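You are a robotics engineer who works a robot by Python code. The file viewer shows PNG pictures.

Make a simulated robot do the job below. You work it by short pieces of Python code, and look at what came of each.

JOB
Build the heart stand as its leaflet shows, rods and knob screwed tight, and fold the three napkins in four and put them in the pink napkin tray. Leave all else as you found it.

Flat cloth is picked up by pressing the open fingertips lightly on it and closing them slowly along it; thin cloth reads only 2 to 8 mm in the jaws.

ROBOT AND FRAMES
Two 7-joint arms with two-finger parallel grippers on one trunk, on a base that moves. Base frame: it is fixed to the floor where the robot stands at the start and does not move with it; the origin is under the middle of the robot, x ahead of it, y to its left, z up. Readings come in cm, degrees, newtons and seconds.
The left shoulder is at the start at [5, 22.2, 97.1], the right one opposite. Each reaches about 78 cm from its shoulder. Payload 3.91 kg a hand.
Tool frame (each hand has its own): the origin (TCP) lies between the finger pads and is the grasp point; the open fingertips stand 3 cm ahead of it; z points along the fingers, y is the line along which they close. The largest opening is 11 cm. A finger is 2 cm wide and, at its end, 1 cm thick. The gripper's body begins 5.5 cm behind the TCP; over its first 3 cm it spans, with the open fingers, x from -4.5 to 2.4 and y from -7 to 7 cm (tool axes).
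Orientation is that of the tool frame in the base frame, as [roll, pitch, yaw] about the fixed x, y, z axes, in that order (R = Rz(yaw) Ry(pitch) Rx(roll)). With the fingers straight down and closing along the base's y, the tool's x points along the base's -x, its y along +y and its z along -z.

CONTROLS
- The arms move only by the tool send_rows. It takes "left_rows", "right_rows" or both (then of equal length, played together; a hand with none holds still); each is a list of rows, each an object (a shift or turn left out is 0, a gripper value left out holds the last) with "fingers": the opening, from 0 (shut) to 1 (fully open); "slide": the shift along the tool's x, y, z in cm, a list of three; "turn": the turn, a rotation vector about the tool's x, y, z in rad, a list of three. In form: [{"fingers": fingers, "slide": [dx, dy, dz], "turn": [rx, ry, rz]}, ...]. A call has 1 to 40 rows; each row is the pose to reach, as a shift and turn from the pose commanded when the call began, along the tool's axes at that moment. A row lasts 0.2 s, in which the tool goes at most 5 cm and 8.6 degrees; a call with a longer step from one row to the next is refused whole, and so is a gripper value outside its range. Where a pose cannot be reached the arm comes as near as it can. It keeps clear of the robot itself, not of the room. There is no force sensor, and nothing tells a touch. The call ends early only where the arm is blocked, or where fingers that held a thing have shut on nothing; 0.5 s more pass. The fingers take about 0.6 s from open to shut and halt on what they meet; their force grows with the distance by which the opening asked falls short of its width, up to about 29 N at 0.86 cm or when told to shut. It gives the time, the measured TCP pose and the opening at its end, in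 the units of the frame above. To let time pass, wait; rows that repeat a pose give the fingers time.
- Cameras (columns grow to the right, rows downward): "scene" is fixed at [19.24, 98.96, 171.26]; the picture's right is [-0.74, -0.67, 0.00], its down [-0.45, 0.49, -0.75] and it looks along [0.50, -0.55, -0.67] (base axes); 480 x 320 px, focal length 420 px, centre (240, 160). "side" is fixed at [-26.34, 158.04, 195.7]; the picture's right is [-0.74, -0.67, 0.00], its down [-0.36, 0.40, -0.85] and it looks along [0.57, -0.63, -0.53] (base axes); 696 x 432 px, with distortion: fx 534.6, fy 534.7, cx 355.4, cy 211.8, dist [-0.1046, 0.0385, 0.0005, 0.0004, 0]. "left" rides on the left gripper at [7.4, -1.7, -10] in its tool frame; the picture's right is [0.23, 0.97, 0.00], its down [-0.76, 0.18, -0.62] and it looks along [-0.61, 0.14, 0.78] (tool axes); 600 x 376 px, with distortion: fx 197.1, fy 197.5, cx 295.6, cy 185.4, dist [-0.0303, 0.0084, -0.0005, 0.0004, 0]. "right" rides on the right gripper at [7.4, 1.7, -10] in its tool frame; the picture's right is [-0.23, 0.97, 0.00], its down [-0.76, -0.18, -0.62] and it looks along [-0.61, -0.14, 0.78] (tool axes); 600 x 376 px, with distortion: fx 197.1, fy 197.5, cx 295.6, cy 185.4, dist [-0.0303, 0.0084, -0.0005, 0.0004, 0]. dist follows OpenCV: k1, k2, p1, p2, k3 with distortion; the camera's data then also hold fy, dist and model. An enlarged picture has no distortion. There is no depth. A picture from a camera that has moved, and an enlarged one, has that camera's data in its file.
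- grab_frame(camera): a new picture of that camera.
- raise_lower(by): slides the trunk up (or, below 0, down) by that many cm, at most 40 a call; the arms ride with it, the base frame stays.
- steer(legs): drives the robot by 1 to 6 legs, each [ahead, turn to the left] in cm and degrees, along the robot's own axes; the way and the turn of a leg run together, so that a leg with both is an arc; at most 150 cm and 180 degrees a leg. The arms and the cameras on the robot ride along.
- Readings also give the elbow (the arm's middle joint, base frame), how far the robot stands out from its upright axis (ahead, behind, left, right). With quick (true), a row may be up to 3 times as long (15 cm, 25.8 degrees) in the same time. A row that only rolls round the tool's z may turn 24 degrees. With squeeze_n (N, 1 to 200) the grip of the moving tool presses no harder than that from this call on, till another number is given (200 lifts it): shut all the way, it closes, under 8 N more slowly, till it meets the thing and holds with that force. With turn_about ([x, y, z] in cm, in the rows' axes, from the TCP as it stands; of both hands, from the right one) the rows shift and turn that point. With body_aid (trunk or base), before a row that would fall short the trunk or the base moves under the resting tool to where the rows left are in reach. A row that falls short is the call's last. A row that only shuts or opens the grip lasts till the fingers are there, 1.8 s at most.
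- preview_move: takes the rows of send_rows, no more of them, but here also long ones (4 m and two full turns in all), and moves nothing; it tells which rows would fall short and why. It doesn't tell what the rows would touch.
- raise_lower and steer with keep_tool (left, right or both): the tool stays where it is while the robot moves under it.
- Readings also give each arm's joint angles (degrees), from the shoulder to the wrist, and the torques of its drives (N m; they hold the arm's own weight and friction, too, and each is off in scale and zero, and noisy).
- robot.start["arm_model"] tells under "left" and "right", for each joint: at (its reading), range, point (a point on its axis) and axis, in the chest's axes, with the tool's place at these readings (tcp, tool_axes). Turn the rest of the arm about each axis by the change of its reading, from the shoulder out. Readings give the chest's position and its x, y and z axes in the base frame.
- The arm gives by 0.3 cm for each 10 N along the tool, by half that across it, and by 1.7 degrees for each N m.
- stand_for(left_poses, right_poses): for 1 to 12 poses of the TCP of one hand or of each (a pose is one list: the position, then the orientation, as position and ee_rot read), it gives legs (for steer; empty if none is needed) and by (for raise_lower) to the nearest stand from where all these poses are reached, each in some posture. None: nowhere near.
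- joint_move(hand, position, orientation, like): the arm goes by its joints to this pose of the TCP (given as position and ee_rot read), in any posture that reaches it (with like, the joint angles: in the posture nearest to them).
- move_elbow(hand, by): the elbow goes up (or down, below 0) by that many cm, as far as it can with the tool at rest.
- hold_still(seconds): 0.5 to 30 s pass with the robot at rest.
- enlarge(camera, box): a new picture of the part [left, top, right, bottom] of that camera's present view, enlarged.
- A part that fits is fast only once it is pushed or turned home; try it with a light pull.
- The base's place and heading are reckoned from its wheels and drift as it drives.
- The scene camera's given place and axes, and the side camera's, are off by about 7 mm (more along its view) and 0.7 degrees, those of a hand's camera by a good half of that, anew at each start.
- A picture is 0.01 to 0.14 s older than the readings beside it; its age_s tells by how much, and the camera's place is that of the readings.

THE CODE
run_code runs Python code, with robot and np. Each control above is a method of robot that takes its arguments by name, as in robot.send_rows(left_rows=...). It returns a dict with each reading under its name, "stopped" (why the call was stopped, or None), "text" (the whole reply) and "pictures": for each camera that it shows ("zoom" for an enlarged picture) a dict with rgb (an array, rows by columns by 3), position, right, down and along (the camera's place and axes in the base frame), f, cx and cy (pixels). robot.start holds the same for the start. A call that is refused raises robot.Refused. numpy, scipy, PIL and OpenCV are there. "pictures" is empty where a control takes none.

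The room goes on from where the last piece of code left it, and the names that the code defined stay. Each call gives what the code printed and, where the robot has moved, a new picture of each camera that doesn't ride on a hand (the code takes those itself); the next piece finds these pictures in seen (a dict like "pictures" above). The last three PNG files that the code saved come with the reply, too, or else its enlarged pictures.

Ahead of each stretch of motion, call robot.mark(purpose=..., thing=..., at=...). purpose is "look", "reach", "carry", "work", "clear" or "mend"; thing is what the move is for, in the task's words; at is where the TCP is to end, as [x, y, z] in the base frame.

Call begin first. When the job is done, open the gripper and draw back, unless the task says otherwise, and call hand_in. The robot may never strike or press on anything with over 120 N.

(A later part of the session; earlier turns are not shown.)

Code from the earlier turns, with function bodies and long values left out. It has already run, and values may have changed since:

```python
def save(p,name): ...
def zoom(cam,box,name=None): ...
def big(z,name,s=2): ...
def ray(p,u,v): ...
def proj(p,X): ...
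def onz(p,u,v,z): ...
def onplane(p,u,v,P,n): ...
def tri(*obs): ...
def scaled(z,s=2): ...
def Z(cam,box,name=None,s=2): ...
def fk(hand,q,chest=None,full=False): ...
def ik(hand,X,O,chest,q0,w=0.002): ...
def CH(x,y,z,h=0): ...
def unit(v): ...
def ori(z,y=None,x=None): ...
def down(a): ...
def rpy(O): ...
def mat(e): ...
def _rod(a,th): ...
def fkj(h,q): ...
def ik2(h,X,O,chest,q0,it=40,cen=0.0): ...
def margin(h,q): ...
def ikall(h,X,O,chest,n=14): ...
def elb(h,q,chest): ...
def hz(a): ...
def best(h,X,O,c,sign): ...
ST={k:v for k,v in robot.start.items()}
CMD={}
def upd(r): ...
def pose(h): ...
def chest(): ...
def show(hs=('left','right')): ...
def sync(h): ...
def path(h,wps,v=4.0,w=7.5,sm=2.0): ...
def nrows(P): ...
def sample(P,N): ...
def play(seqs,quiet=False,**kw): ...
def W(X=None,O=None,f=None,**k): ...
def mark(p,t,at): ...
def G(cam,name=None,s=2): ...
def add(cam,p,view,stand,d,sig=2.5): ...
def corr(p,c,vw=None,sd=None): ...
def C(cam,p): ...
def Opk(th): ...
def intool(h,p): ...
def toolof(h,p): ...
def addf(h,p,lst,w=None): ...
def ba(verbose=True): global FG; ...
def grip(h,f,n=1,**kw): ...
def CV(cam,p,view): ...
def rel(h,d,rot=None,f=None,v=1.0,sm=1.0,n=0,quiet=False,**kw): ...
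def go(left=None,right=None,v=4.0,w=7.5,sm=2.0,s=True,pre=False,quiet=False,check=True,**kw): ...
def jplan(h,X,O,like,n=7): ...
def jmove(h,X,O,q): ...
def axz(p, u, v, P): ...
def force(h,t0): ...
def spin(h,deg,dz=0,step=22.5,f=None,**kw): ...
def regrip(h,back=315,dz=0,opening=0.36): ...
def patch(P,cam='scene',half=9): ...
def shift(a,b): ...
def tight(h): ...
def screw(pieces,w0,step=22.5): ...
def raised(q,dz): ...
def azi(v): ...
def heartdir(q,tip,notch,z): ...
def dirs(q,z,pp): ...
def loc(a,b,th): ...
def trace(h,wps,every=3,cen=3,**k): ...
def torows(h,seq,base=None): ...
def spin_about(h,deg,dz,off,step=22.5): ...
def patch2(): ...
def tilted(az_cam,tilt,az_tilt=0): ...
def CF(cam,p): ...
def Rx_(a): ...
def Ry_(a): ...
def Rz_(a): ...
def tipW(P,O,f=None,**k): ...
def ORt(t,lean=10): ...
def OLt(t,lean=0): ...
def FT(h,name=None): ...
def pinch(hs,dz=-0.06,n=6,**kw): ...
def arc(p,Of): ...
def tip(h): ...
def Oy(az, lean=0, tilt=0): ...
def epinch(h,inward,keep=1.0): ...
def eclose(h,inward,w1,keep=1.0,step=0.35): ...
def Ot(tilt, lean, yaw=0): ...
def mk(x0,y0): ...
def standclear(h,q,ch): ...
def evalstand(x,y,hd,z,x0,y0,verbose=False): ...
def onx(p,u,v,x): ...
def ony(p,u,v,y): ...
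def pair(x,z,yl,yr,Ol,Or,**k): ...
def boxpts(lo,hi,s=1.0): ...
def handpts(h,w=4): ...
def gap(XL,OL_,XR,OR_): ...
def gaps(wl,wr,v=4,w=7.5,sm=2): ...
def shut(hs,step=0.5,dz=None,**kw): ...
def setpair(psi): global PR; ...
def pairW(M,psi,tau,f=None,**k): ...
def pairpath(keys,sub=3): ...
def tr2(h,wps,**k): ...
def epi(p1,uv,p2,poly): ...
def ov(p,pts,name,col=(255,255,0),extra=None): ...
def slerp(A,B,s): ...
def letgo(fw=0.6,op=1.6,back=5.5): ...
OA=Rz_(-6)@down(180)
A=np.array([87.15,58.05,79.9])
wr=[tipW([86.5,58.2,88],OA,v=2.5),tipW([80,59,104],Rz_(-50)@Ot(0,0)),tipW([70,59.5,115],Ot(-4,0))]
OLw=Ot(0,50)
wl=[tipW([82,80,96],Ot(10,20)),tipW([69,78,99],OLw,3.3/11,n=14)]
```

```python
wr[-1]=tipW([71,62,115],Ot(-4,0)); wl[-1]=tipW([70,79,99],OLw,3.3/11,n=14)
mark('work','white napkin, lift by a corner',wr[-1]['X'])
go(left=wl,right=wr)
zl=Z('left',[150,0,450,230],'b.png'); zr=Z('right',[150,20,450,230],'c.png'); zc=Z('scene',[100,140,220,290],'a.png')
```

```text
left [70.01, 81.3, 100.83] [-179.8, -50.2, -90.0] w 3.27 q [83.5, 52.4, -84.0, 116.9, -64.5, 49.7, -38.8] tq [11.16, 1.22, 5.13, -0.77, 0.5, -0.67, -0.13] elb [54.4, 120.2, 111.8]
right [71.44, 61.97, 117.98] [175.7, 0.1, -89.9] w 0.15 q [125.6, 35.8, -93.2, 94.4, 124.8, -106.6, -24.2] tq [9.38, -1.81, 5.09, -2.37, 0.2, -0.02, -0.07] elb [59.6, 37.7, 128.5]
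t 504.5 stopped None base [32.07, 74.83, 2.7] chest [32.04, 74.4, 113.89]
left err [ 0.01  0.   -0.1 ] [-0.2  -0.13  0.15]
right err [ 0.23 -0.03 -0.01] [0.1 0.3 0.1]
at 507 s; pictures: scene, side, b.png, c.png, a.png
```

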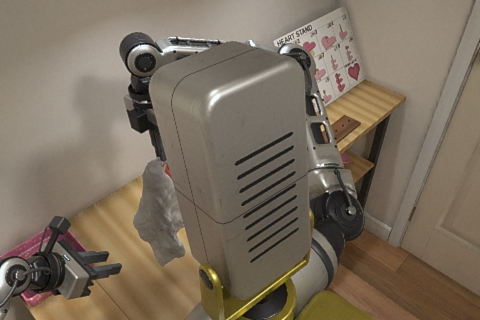

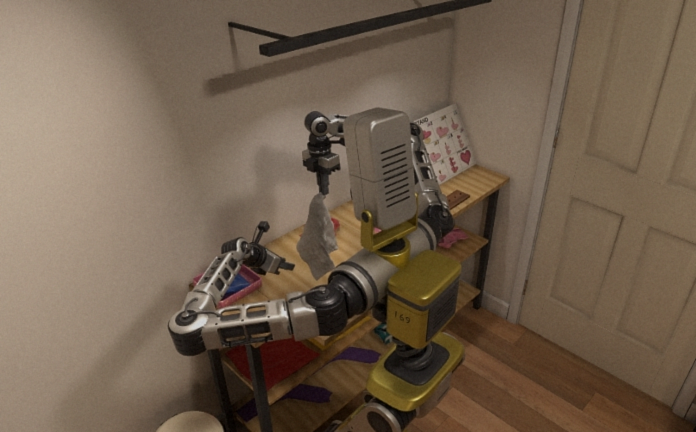

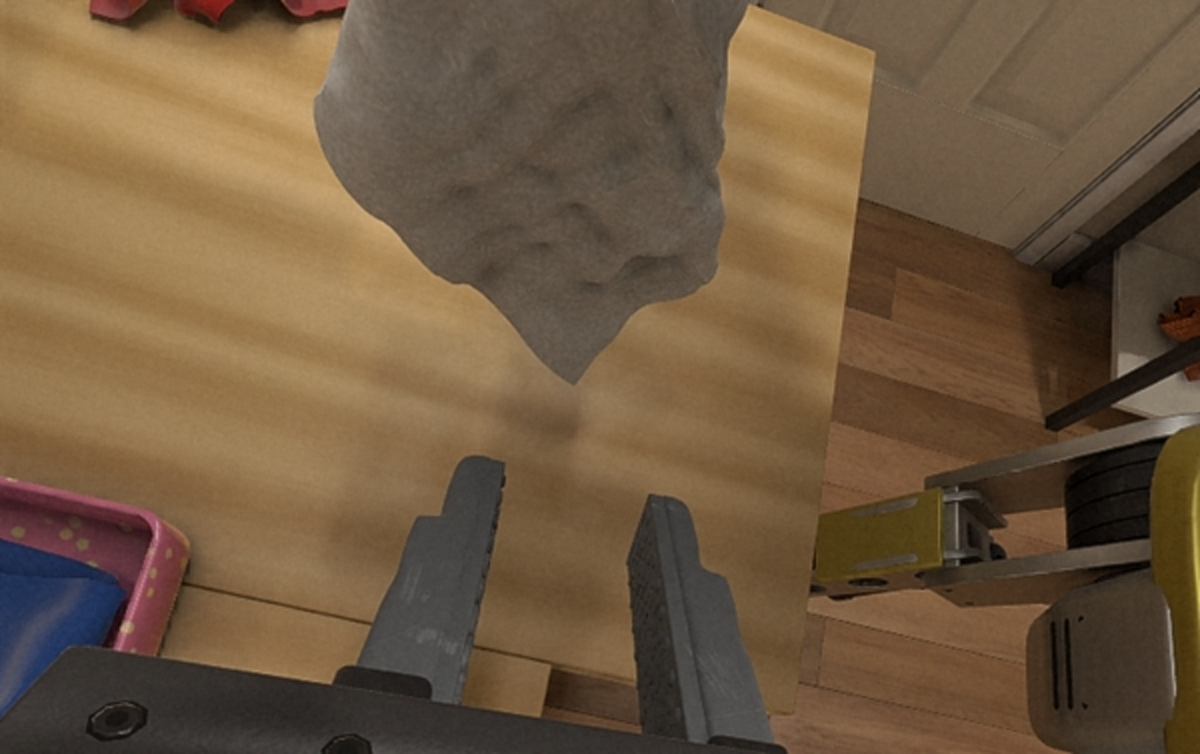

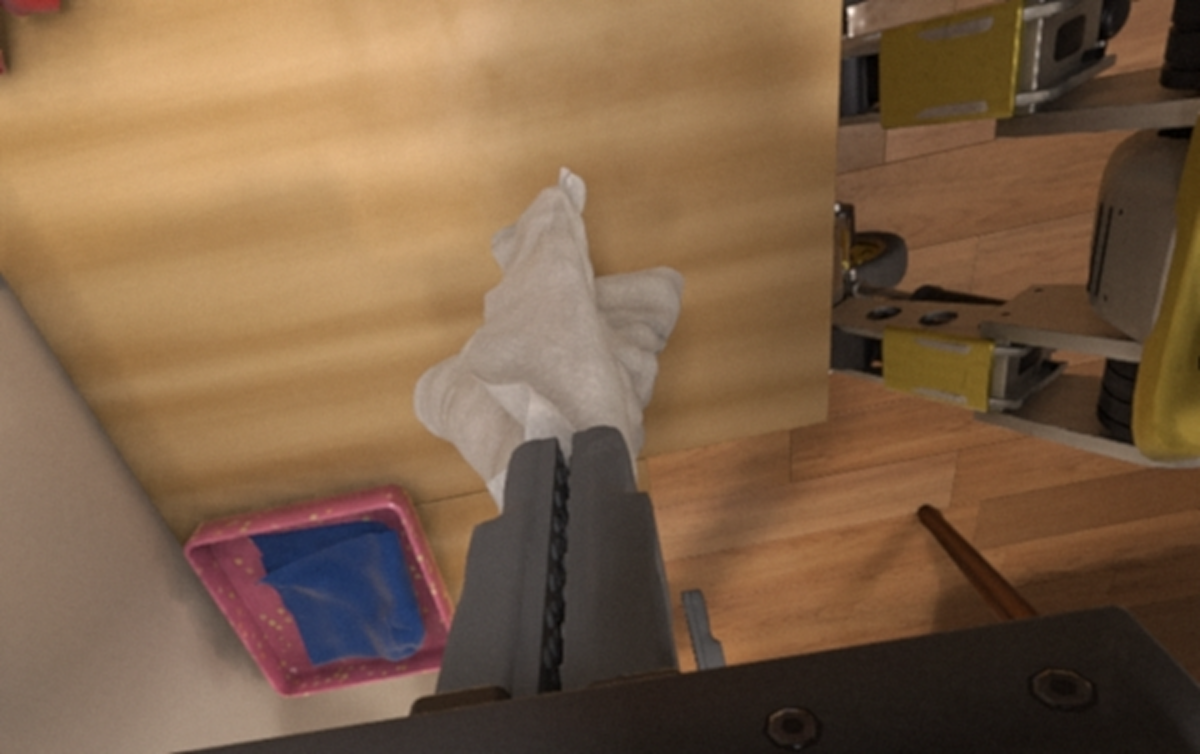

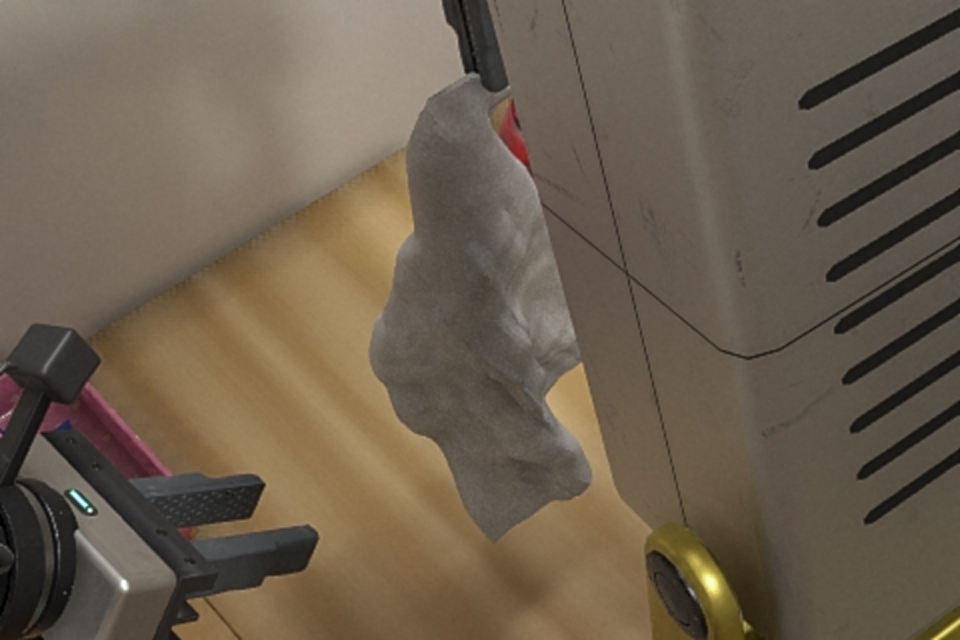

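```python
zr=Z('right',[235,55,345,175],'c.png'); zs=Z('side',[280,180,360,290],'a.png'); zl=Z('left',[200,0,380,130],'b.png')
```

```text
at 508 s; pictures: c.png, a.png, b.png
```

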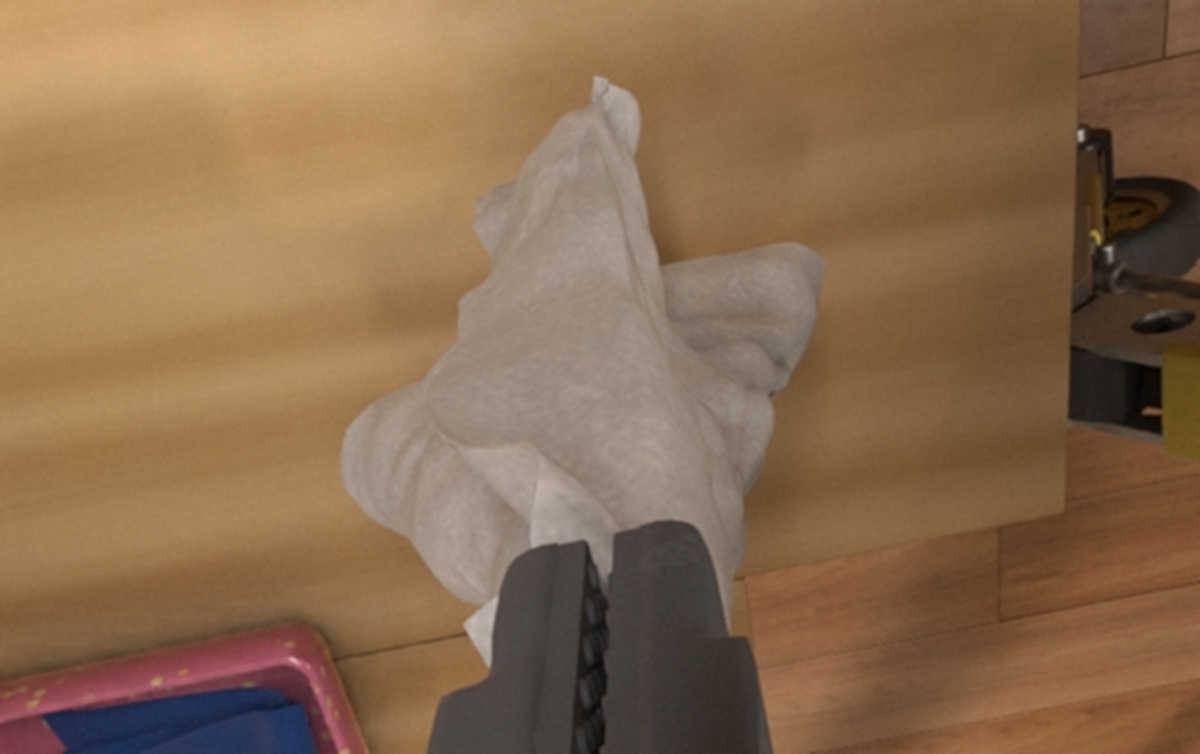

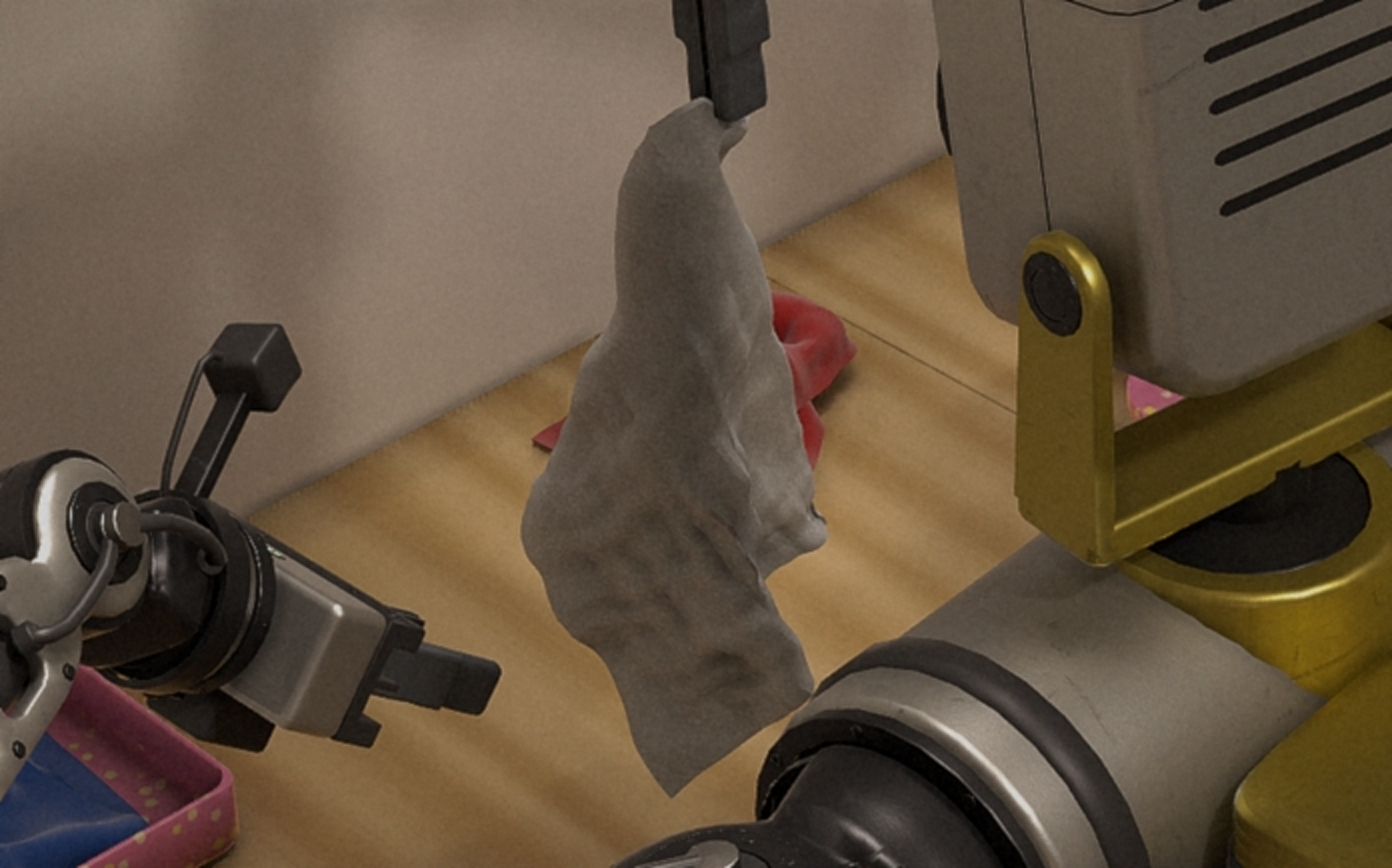

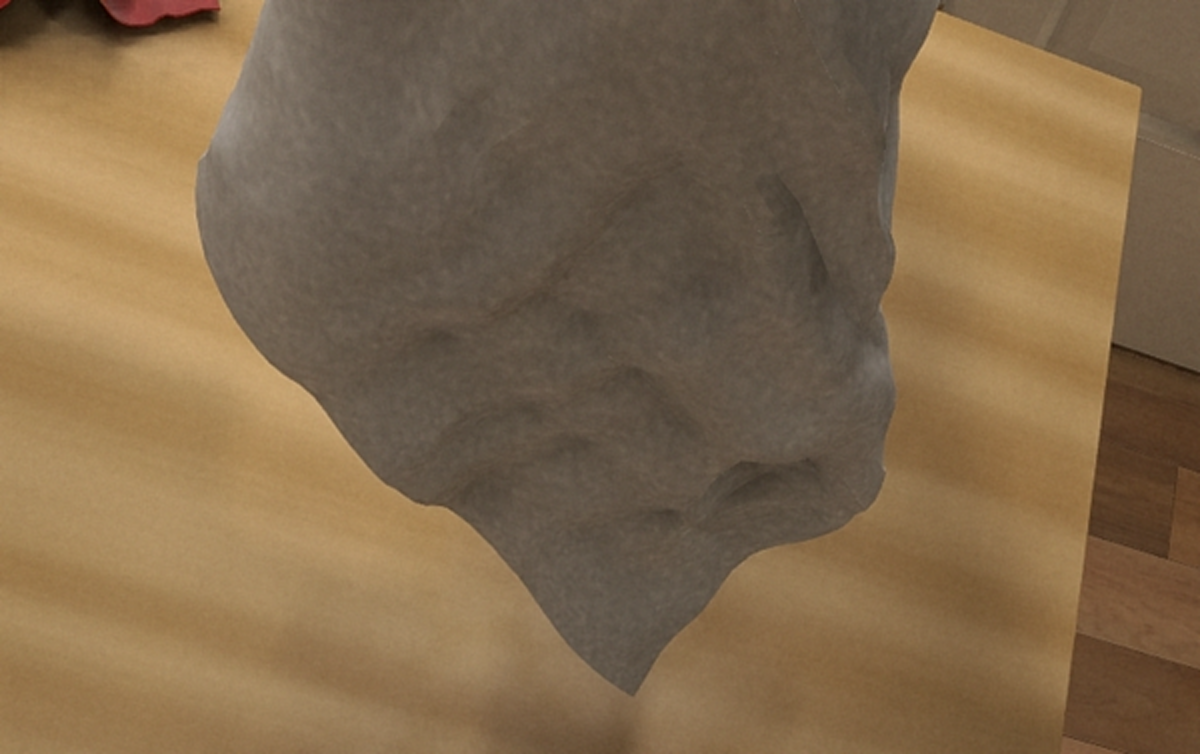

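```python
L=CF('left',zl); SD=CF('side',zs); print('C',tri((L,633,695),(SD,672,796)))
wr=[tipW([71,62,115],Rz_(60)@Ot(0,0)),tipW([71,62,115],Rz_(120)@Ot(0,0))]
go(right=wr,pre=True)
mark('work','white napkin, present the second corner',wr[-1]['X'])
go(right=wr,w=7.8)
zl=Z('left',[170,0,410,150],'b.png'); zs=Z('side',[280,180,360,290],'a.png'); zr=Z('right',[235,55,345,175],'c.png')
```

```text
C (array([68.93, 68.86, 87.1 ]), array([0.1, 0.1]))
19 rows: every row is in reach
right [71.0, 61.93, 117.94] [180.0, 0.3, 29.9] w 0.15 q [124.2, 37.2, -89.3, 98.3, 121.1, -106.6, -141.2] tq [8.94, -2.79, 5.6, -2.11, -0.03, -0.09, -0.02] elb [59.5, 37.1, 127.9]
t 511.5 stopped None base [32.07, 74.83, 2.7] chest [32.04, 74.39, 113.82]
right err [ 0.   -0.07 -0.06] [-0.15  0.26 -0.1 ]
at 514 s; pictures: scene, side, b.png, a.png, c.png
```

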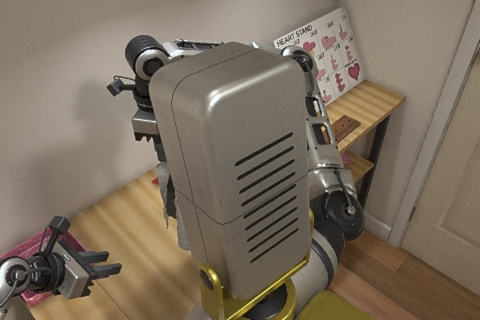

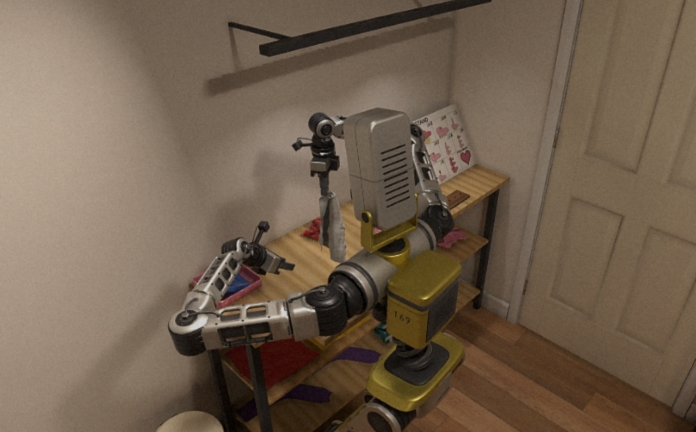

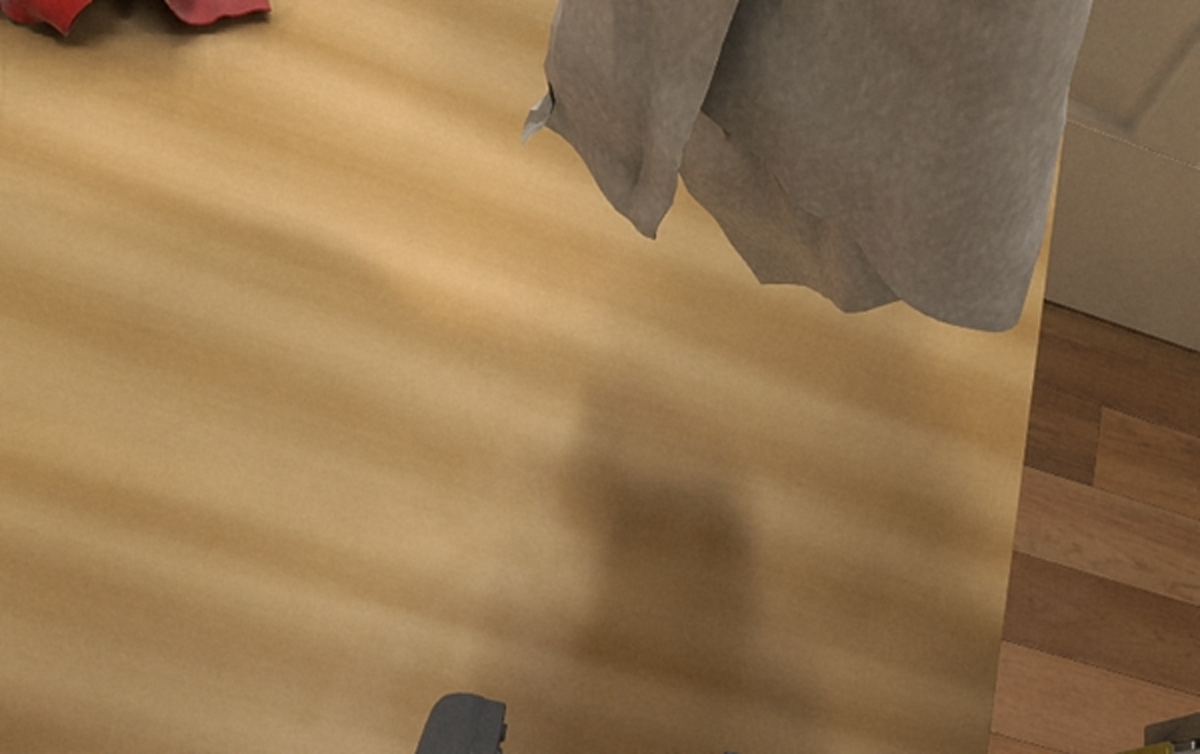

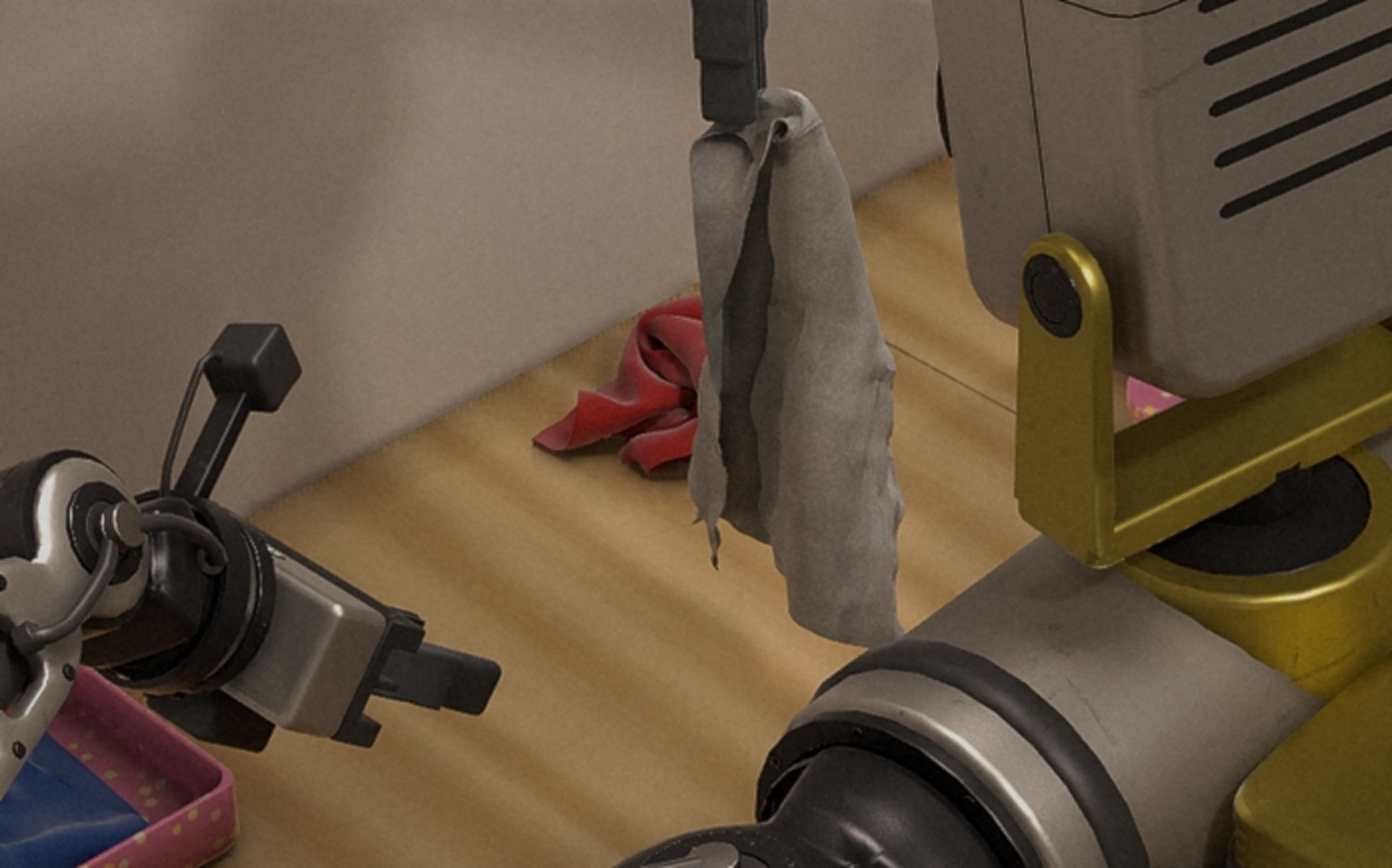

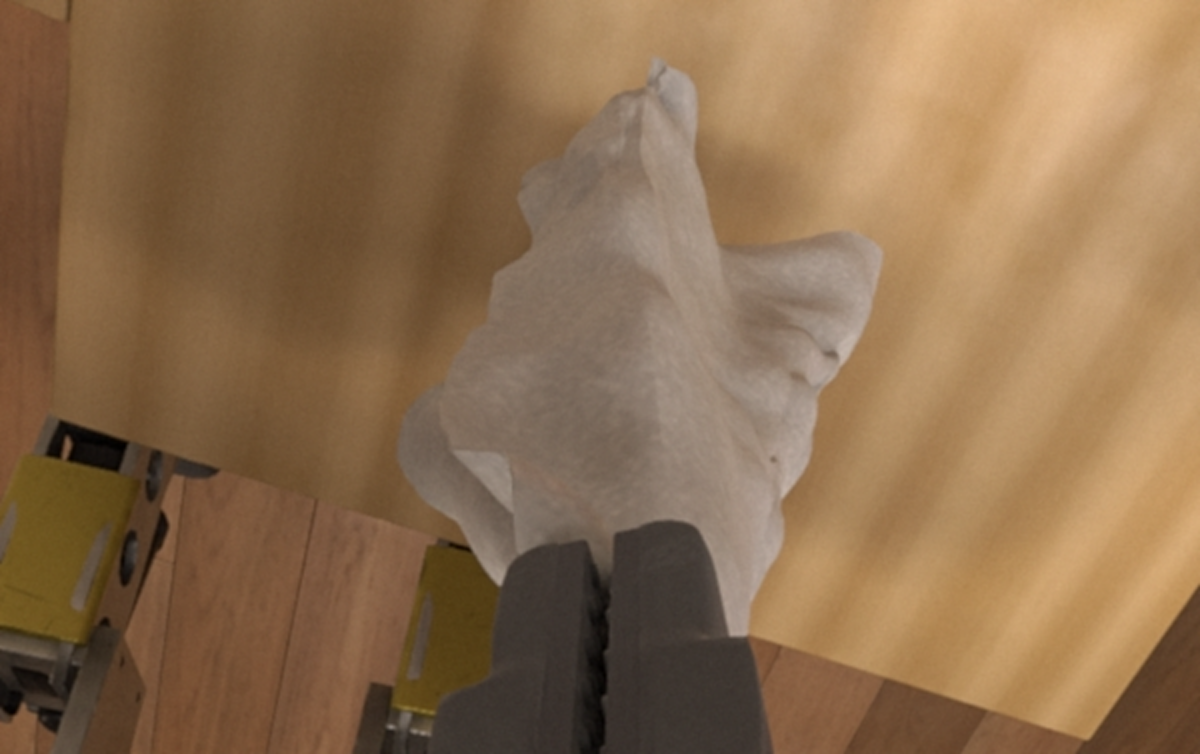

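```python
zl=Z('left',[265,0,345,55],'b.png'); zs=Z('side',[312,235,336,259],'a.png'); zc=Z('scene',[150,195,185,235],'c.png')
```

```text
at 514 s; pictures: b.png, a.png, c.png
```

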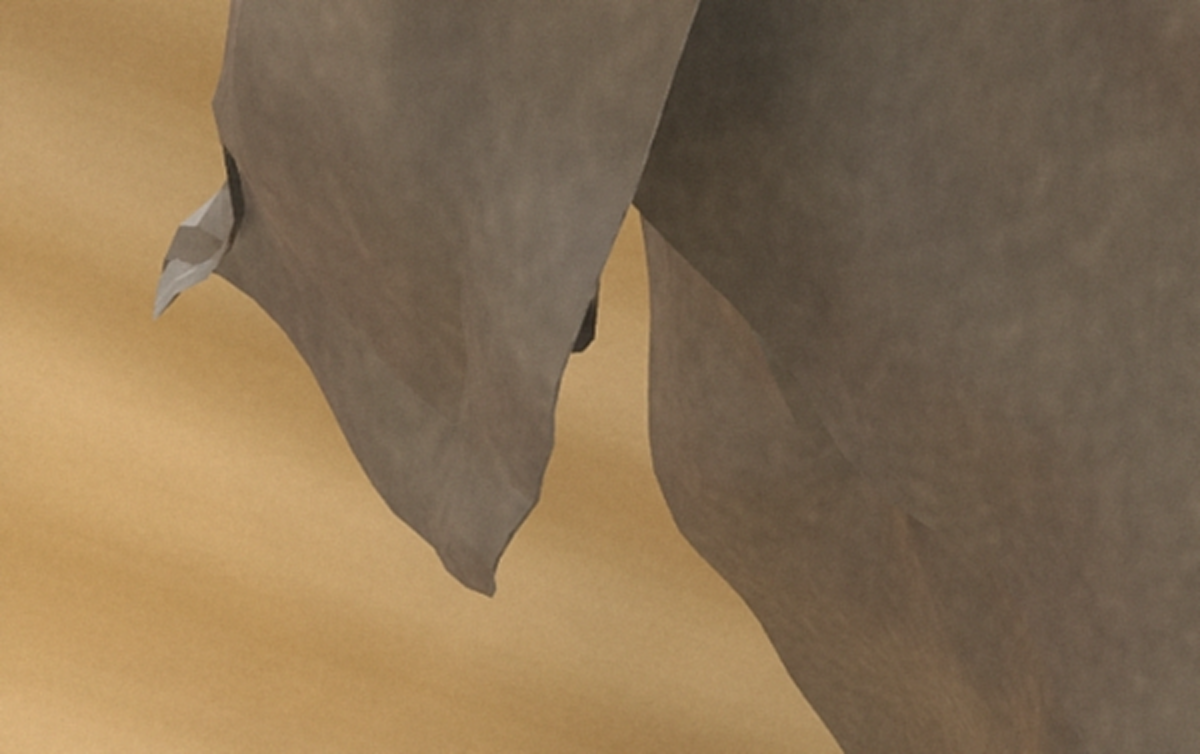

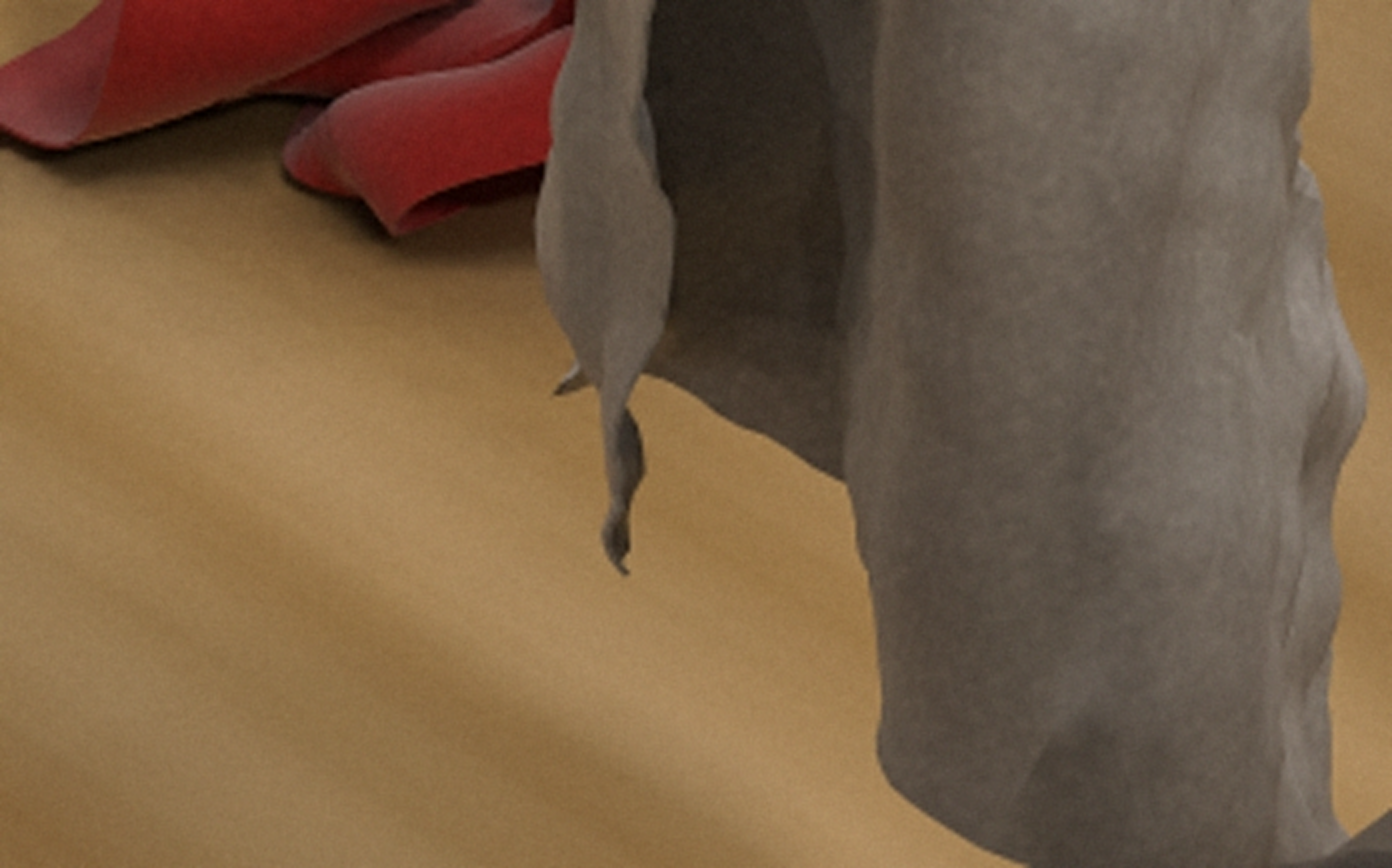

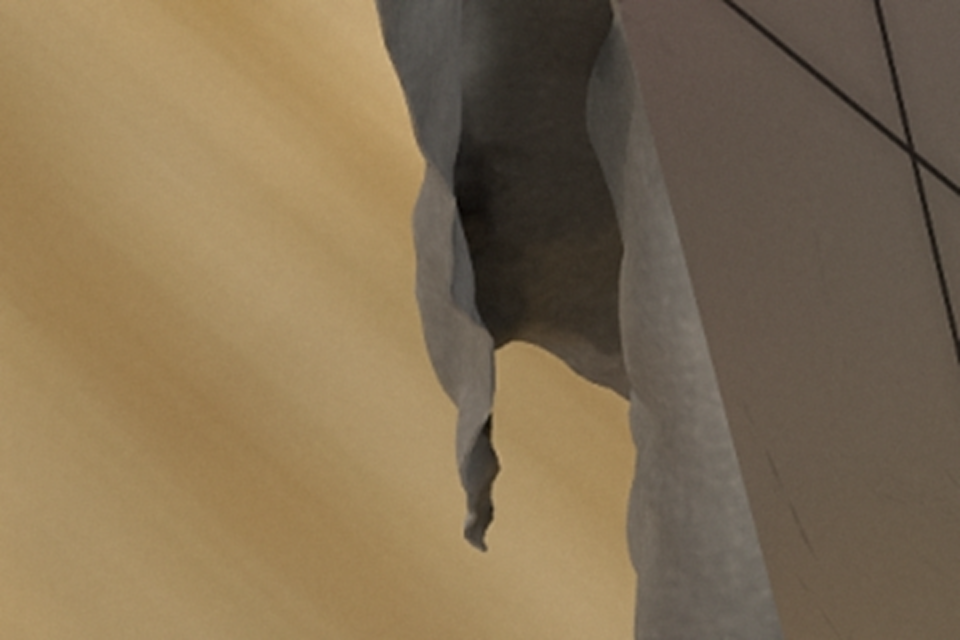

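```python
L,SD,S_=CF('left',zl),CF('side',zs),CF('scene',zc)
D0,e_=tri((L,493,597),(SD,627,574),(S_,486,550)); print(D0,e_)
polyS=[(486,550),(466,535),(470,500),(458,470),(465,435),(492,410),(494,345),(478,325),(455,200),(460,100),(462,0)]
for uv in [(540,500),(556,390),(598,278),(660,120),(697,5)]: print('AD',uv,epi(L,uv,S_,polyS))
polyS2=[(486,550),(492,515),(498,465),(492,410),(494,345)]
for uv in [(440,555),(375,485),(290,335),(218,272)]: print('DC',uv,epi(L,uv,S_,polyS2))
print('kink',tri((L,155,317),(SD,555,395)))
```

```text
[71.02 64.13 95.04] [0.13 0.04 0.09]
AD (540, 500) (array([70.77, 64.49, 96.17]), np.float64(0.0), array([467., 530.]))
AD (556, 390) (array([70.83, 64.35, 96.96]), np.float64(0.0), array([465., 487.]))
AD (598, 278) (array([70.7 , 64.37, 97.87]), np.float64(0.0), array([462., 451.]))
AD (660, 120) (array([70.51, 63.85, 98.66]), np.float64(0.01), array([492., 399.]))
AD (697, 5) (array([70.44, 63.78, 99.38]), np.float64(0.01), array([493., 365.]))
DC (440, 555) (array([71.47, 63.72, 94.75]), np.float64(0.0), array([488., 536.]))
DC (375, 485) (array([72.13, 63.06, 94.62]), np.float64(0.0), array([495., 491.]))
DC (290, 335) (array([73.04, 62.28, 95.01]), np.float64(0.0), array([492., 410.]))
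DC (218, 272) (array([73.76, 61.67, 94.85]), np.float64(0.0), array([493., 367.]))
kink (array([74.21, 62.14, 94.77]), array([0.06, 0.06]))
at 514 s; pictures: none, as the robot has not moved
```

```python
XR0,OR0=pose('right'); 
def plan(az,P):
    rot=az-30; Dn=np.array([P[0],P[1],0])+Rz_(rot)@(D0-[XR0[0],XR0[1],0]); Dn[2]+=P[2]-115; OL=Rz_(138+rot-90)@Ot(0,58); return Dn,OL
for az,P in [(90,[79,70,115]),(75,[80,72,115]),(70,[80,72,115])]:
    Dn,OL=plan(az,P)
    wr=[tipW(P,down(-40))]+[tipW(P,down(a_)) for a_ in (-120,-200,az-360)]
    wl=[tipW(Dn-5*OL[:,2],OL,2.2/11),tipW(Dn+1.5*OL[:,2],OL)]
    print(az,Dn); tr2('right',wr); trace('left',wl,every=5); print(gap(wl[-1]['X'],OL,wr[-1]['X'],wr[-1]['O']))
```

```text
90 [77.11 71.12 95.04]
right stand clearance 22.2 end q [ 133.   14. -114.   71.  133.  -95.  142.] 0.0
1 [ 70.01  81.06 100.81] [ 84.  53. -85. 118. -67.  48. -36.] 0.0 [ 54. 120. 112.]
6 [ 70.21  77.29 100.33] [  86.   46.  -91.  134. -129.   47.   44.] 0.0 [ 57. 118. 112.]
11 [70.43 73.25 99.82] [  83.   18.  -92.  132. -154.   94.   89.] 0.0 [ 64. 106. 110.]
16 [71.21 69.55 98.95] [  94.   -9. -102.  108. -136.  114.  124.] 0.0 [ 65.  92. 115.]
19 [75.9  70.72 95.84] [  97.   -8. -110.  101. -134.  103.  127.] 0.0 [ 65.  92. 117.]
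5.564323520094567
75 [78.46 73.57 95.04]
right stand clearance 22.2 end q [ 132.    9. -115.   64.  134.  -95.  156.] 0.0
1 [ 70.03  81.12 100.81] [ 84.  53. -85. 118. -66.  48. -36.] 0.0 [ 54. 120. 112.]
6 [ 70.63  78.25 100.25] [  86.   48.  -91.  134. -128.   45.   41.] 0.0 [ 56. 119. 112.]
11 [71.27 75.19 99.66] [  80.   24.  -91.  134. -156.   90.   85.] 0.0 [ 63. 108. 109.]
16 [76.34 73.46 96.37] [  89.    7. -104.  114. -151.   98.  111.] 0.0 [ 66. 100. 113.]
17 [77.19 73.5  95.84] [  91.    7. -106.  113. -150.   95.  112.] 0.0 [ 66. 100. 114.]
5.564323520094551
70 [78.61 73.7  95.04]
right stand clearance 22.2 end q [ 132.    9. -115.   64.  134.  -95.  161.] 0.0
1 [ 70.04  81.12 100.81] [ 84.  53. -85. 118. -66.  48. -36.] 0.0 [ 54. 120. 112.]
6 [ 70.74  78.3  100.21] [  86.   48.  -91.  134. -129.   45.   42.] 0.0 [ 56. 119. 112.]
11 [71.49 75.3  99.57] [  80.   23.  -91.  134. -157.   91.   86.] 0.0 [ 63. 108. 109.]
16 [77.33 73.74 95.84] [  89.   11. -105.  115. -154.   92.  106.] 0.0 [ 65. 102. 113.]
5.564323520094558
at 514 s; pictures: none, as the robot has not moved
```

```python
az=78; P=[80,72,115]; Dn,OL=plan(az,P); print(Dn)
X,O=CMD['right']; angs=np.array([6,20,40,61,82,103,124,145,166,182,190.])
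mark('work','white napkin, present the second corner',[80,72,118])
seq=[(X,Rz_(-a_)@O,0) for a_ in angs]
rows=[{'slide':[0,0,0],'turn':[0,0,float(np.radians(a_))],'fingers':0.0} for a_ in angs]
print(robot.preview_move(right_rows=rows)['text'][:100])
upd(robot.send_rows(right_rows=rows)); sync('right'); print(ST['right_ee_rot'],ST['right_joint angles'])
wr=[tipW([75,66,115],down(-220)),tipW(P,down(az-360))]
wl=[tipW([68,80,100],slerp(OLw,OL,0.5),2.6/11),tipW(Dn-6.5*OL[:,2],OL,2.2/11)]
gaps(wl,wr); go(left=wl,right=wr)
zl=Z('left',[220,40,380,200],'b.png'); zr=Z('right',[235,55,345,175],'c.png'); zs=Z('side',[230,170,340,290],'a.png')
```

```text
[78.38 73.49 95.04]
every row is in reach
[-179.9, -0.1, -160.2] [146.9, 32.3, -119.9, 98.5, 135.9, -90.7, 36.6]
gaps [np.float64(15.4), np.float64(15.3), np.float64(15.3), np.float64(14.8), np.float64(14.6), np.float64(14.8), np.float64(15.3), np.float64(14.6), np.float64(14.1), np.float64(13.9), np.float64(13.6), np.float64(13.5), np.float64(12.6), np.float64(11.0), np.float64(9.7), np.float64(8.9), np.float64(8.8), np.float64(8.7), np.float64(8.7)]
Traceback (most recent call last):
  File "code231", line 10, in <module>
    gaps(wl,wr); go(left=wl,right=wr)
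                 ~~^^^^^^^^^^^^^^^^^^
  File "code32", line 15, in go
    if not ok: raise RuntimeError('preview: '+r['text'])
               ^^^^^^^^^^^^^^^^^^^^^^^^^^^^^^^^^^^^^^^^^
RuntimeError: preview: left hand would fall short: row 9, 10, 11, 12, 13, 14, 15 (row 9: joint 4 at its end (1 is at the shoulder); short by 0.6 cm and 7.0 degrees; another posture of the arm reaches the last pose; with body_aid the robot looks for a place from which the rows are in reach)
at 517 s; pictures: scene, side
```

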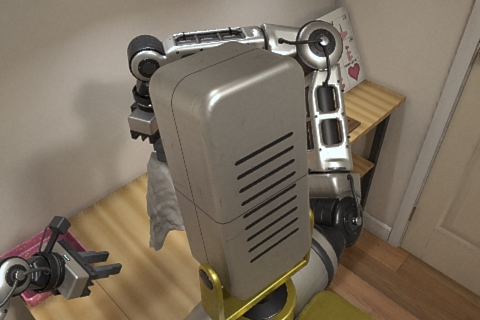

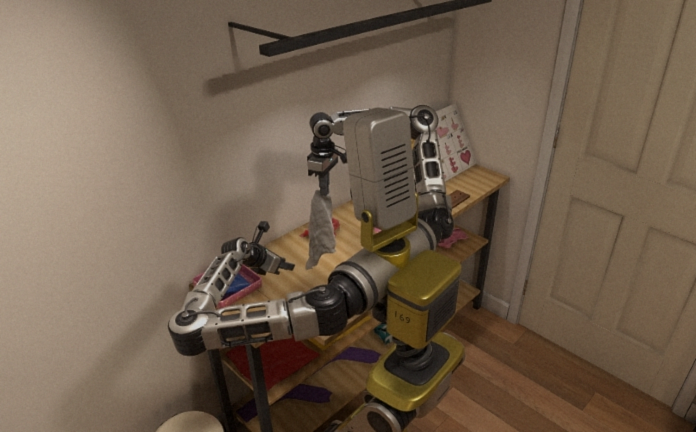

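```python
wl=[tipW([73.5,80,100],slerp(OLw,OL,0.45),2.6/11),tipW(Dn-6.0*OL[:,2],OL,2.2/11)]
gaps(wl,wr); mark('reach','white napkin, second corner',Dn-1.5*OL[:,2]); go(left=wl,right=wr)
zl=Z('left',[220,40,380,200],'b.png'); zr=Z('right',[235,55,345,175],'c.png'); zs=Z('side',[230,170,340,290],'a.png')
```

```text
gaps [np.float64(15.4), np.float64(15.3), np.float64(15.2), np.float64(14.7), np.float64(14.1), np.float64(13.8), np.float64(13.7), np.float64(13.7), np.float64(13.1), np.float64(12.0), np.float64(11.8), np.float64(11.6), np.float64(10.5), np.float64(9.0), np.float64(7.9), np.float64(7.5), np.float64(7.9), np.float64(8.2), np.float64(8.4)]
left [70.84, 72.63, 99.83] [-179.3, -58.1, 5.6] w 2.37 q [89.4, 1.9, -97.8, 120.9, -145.6, 113.4, 114.0] tq [10.65, 0.5, 4.56, -1.3, -0.69, 0.56, -0.13] elb [65.7, 97.4, 113.2]
right [80.01, 72.0, 118.07] [-179.9, -0.1, 77.9] w 0.15 q [135.5, 7.0, -121.8, 64.2, 140.2, -92.4, 149.9] tq [11.02, 0.3, 4.2, -3.64, 0.11, 0.05, -0.03] elb [59.8, 51.6, 134.3]
t 522.2 stopped None base [32.07, 74.83, 2.7] chest [32.04, 74.37, 113.83]
left err [ 0.05 -0.06  0.02] [ 0.38 -0.06  0.19]
right err [0.01 0.   0.07] [ 0.12  0.08 -0.1 ]
at 525 s; pictures: scene, side, b.png, c.png, a.png
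```

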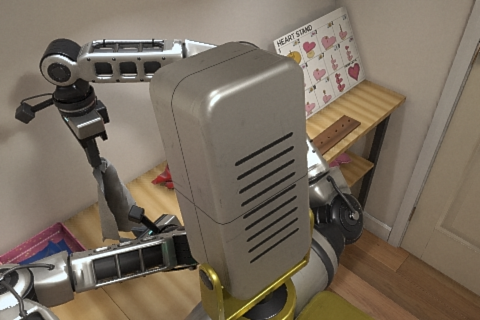

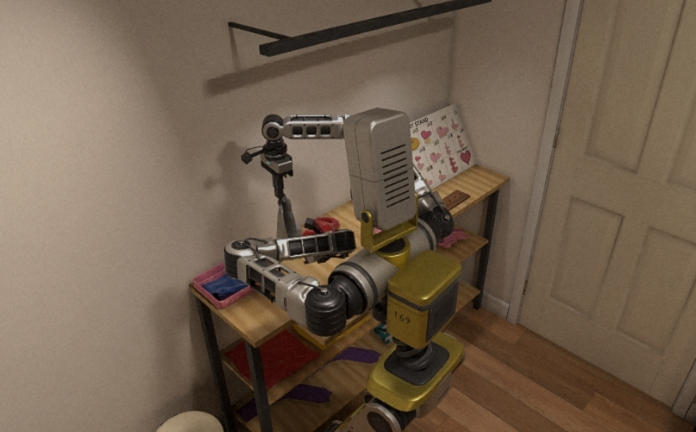

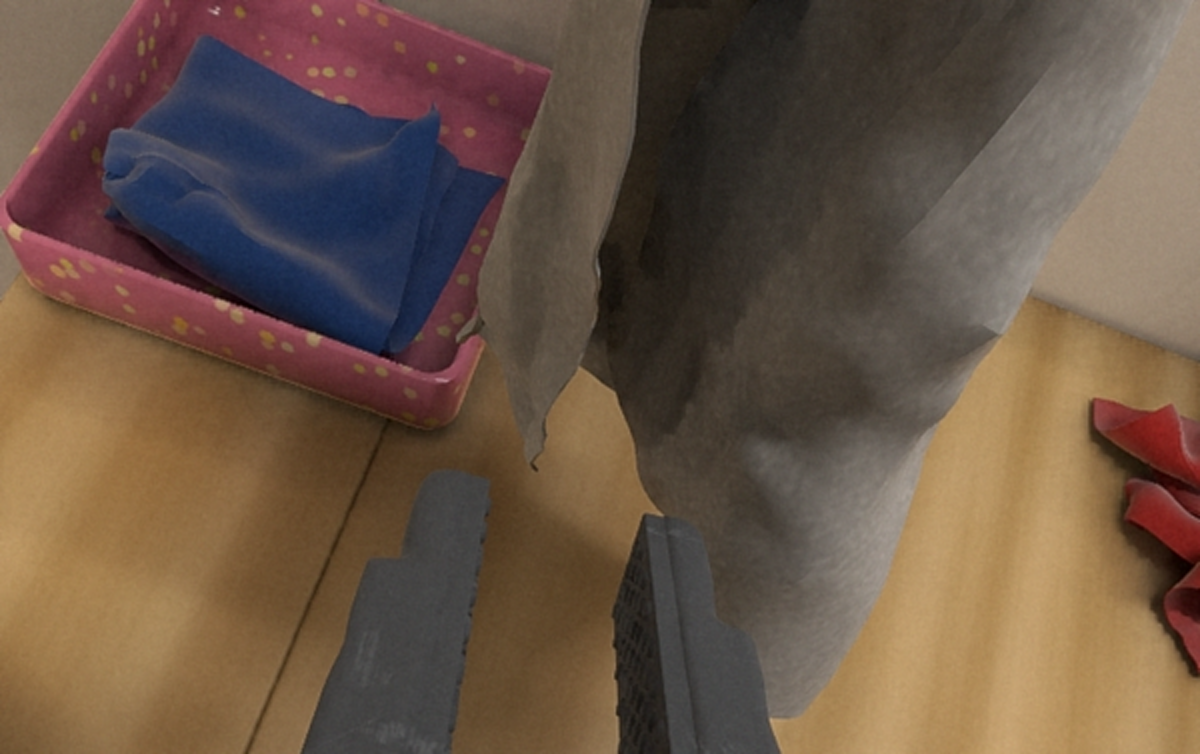

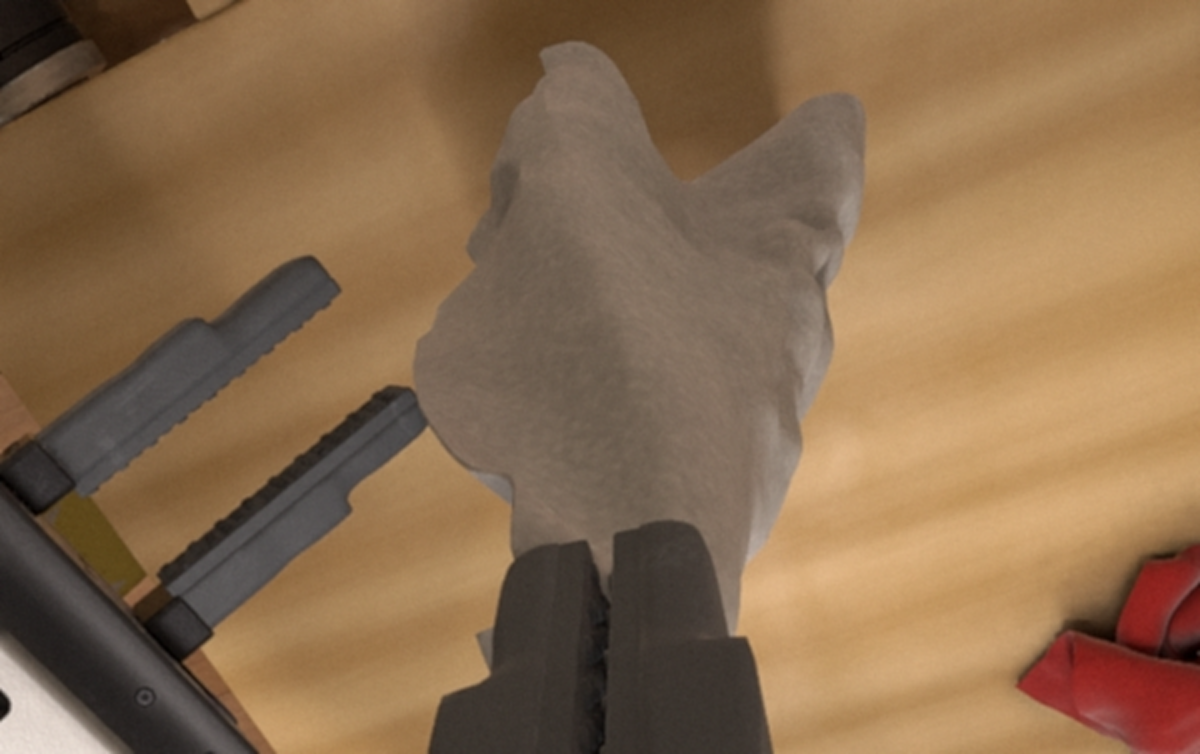

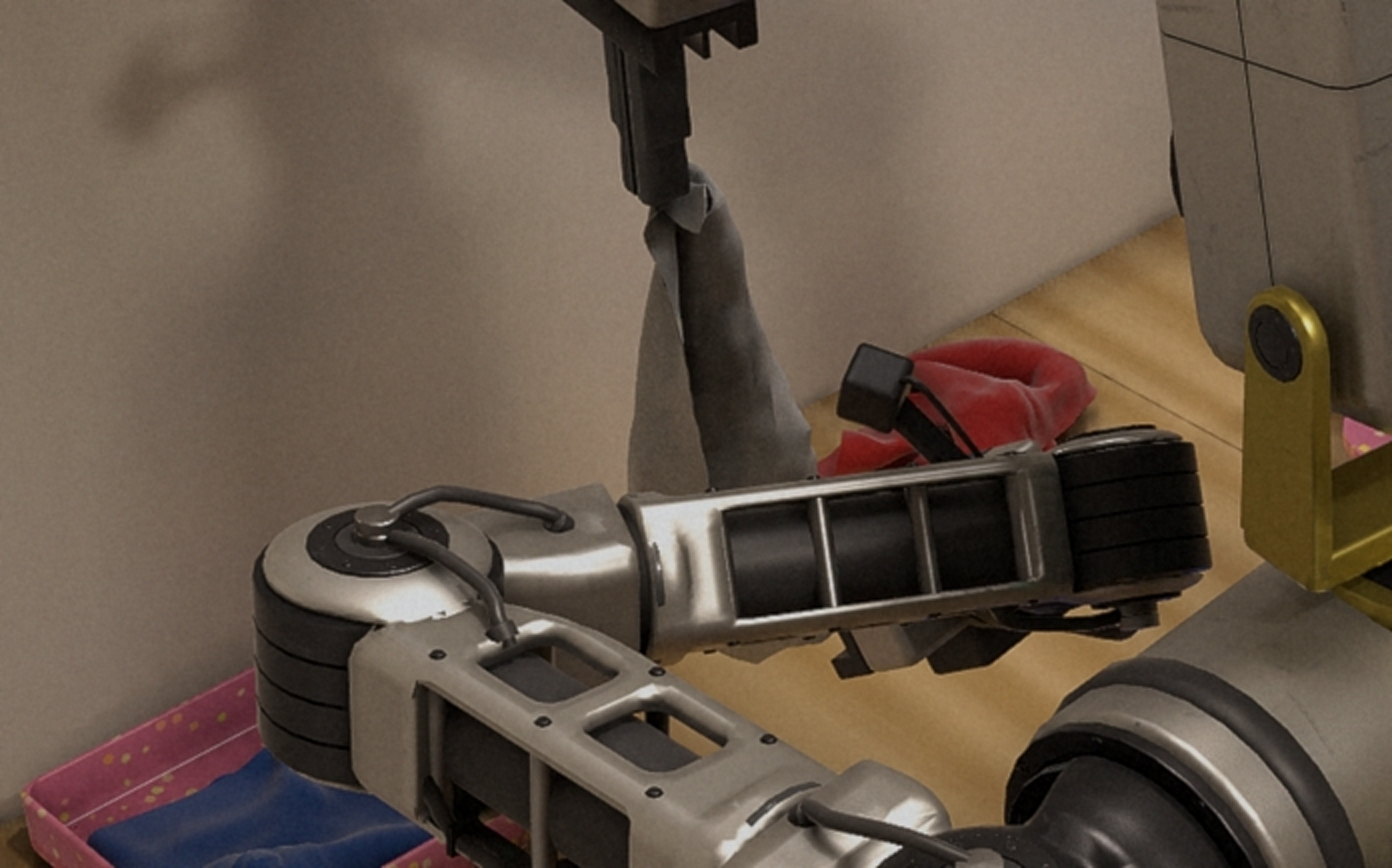

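```python
zc=Z('scene',[85,195,145,250],'c.png'); L=CF('left',zl); R_=CF('right',zr); S_=CF('scene',zc)
print(proj(L,Dn),proj(R_,Dn),proj(S_,Dn))
print(tri((L,533,470),(R_,470,245)), tri((L,460,338),(R_,541,52)))
o,d=ray(L,533,470); print([ (o+d*(z-o[2])/d[2]).round(2) for z in (94.5,95,95.5)])
```

```text
[554.03 409.1 ] [545.85 188.39] [475.58 486.7 ]
(array([76.21, 73.41, 95.95]), array([0.14, 0.14])) (array([79.59, 76.  , 94.78]), array([0.07, 0.07]))
[array([77.09, 73.56, 94.5 ]), array([76.78, 73.56, 95.  ]), array([76.46, 73.55, 95.5 ])]
at 526 s; pictures: c.png
```

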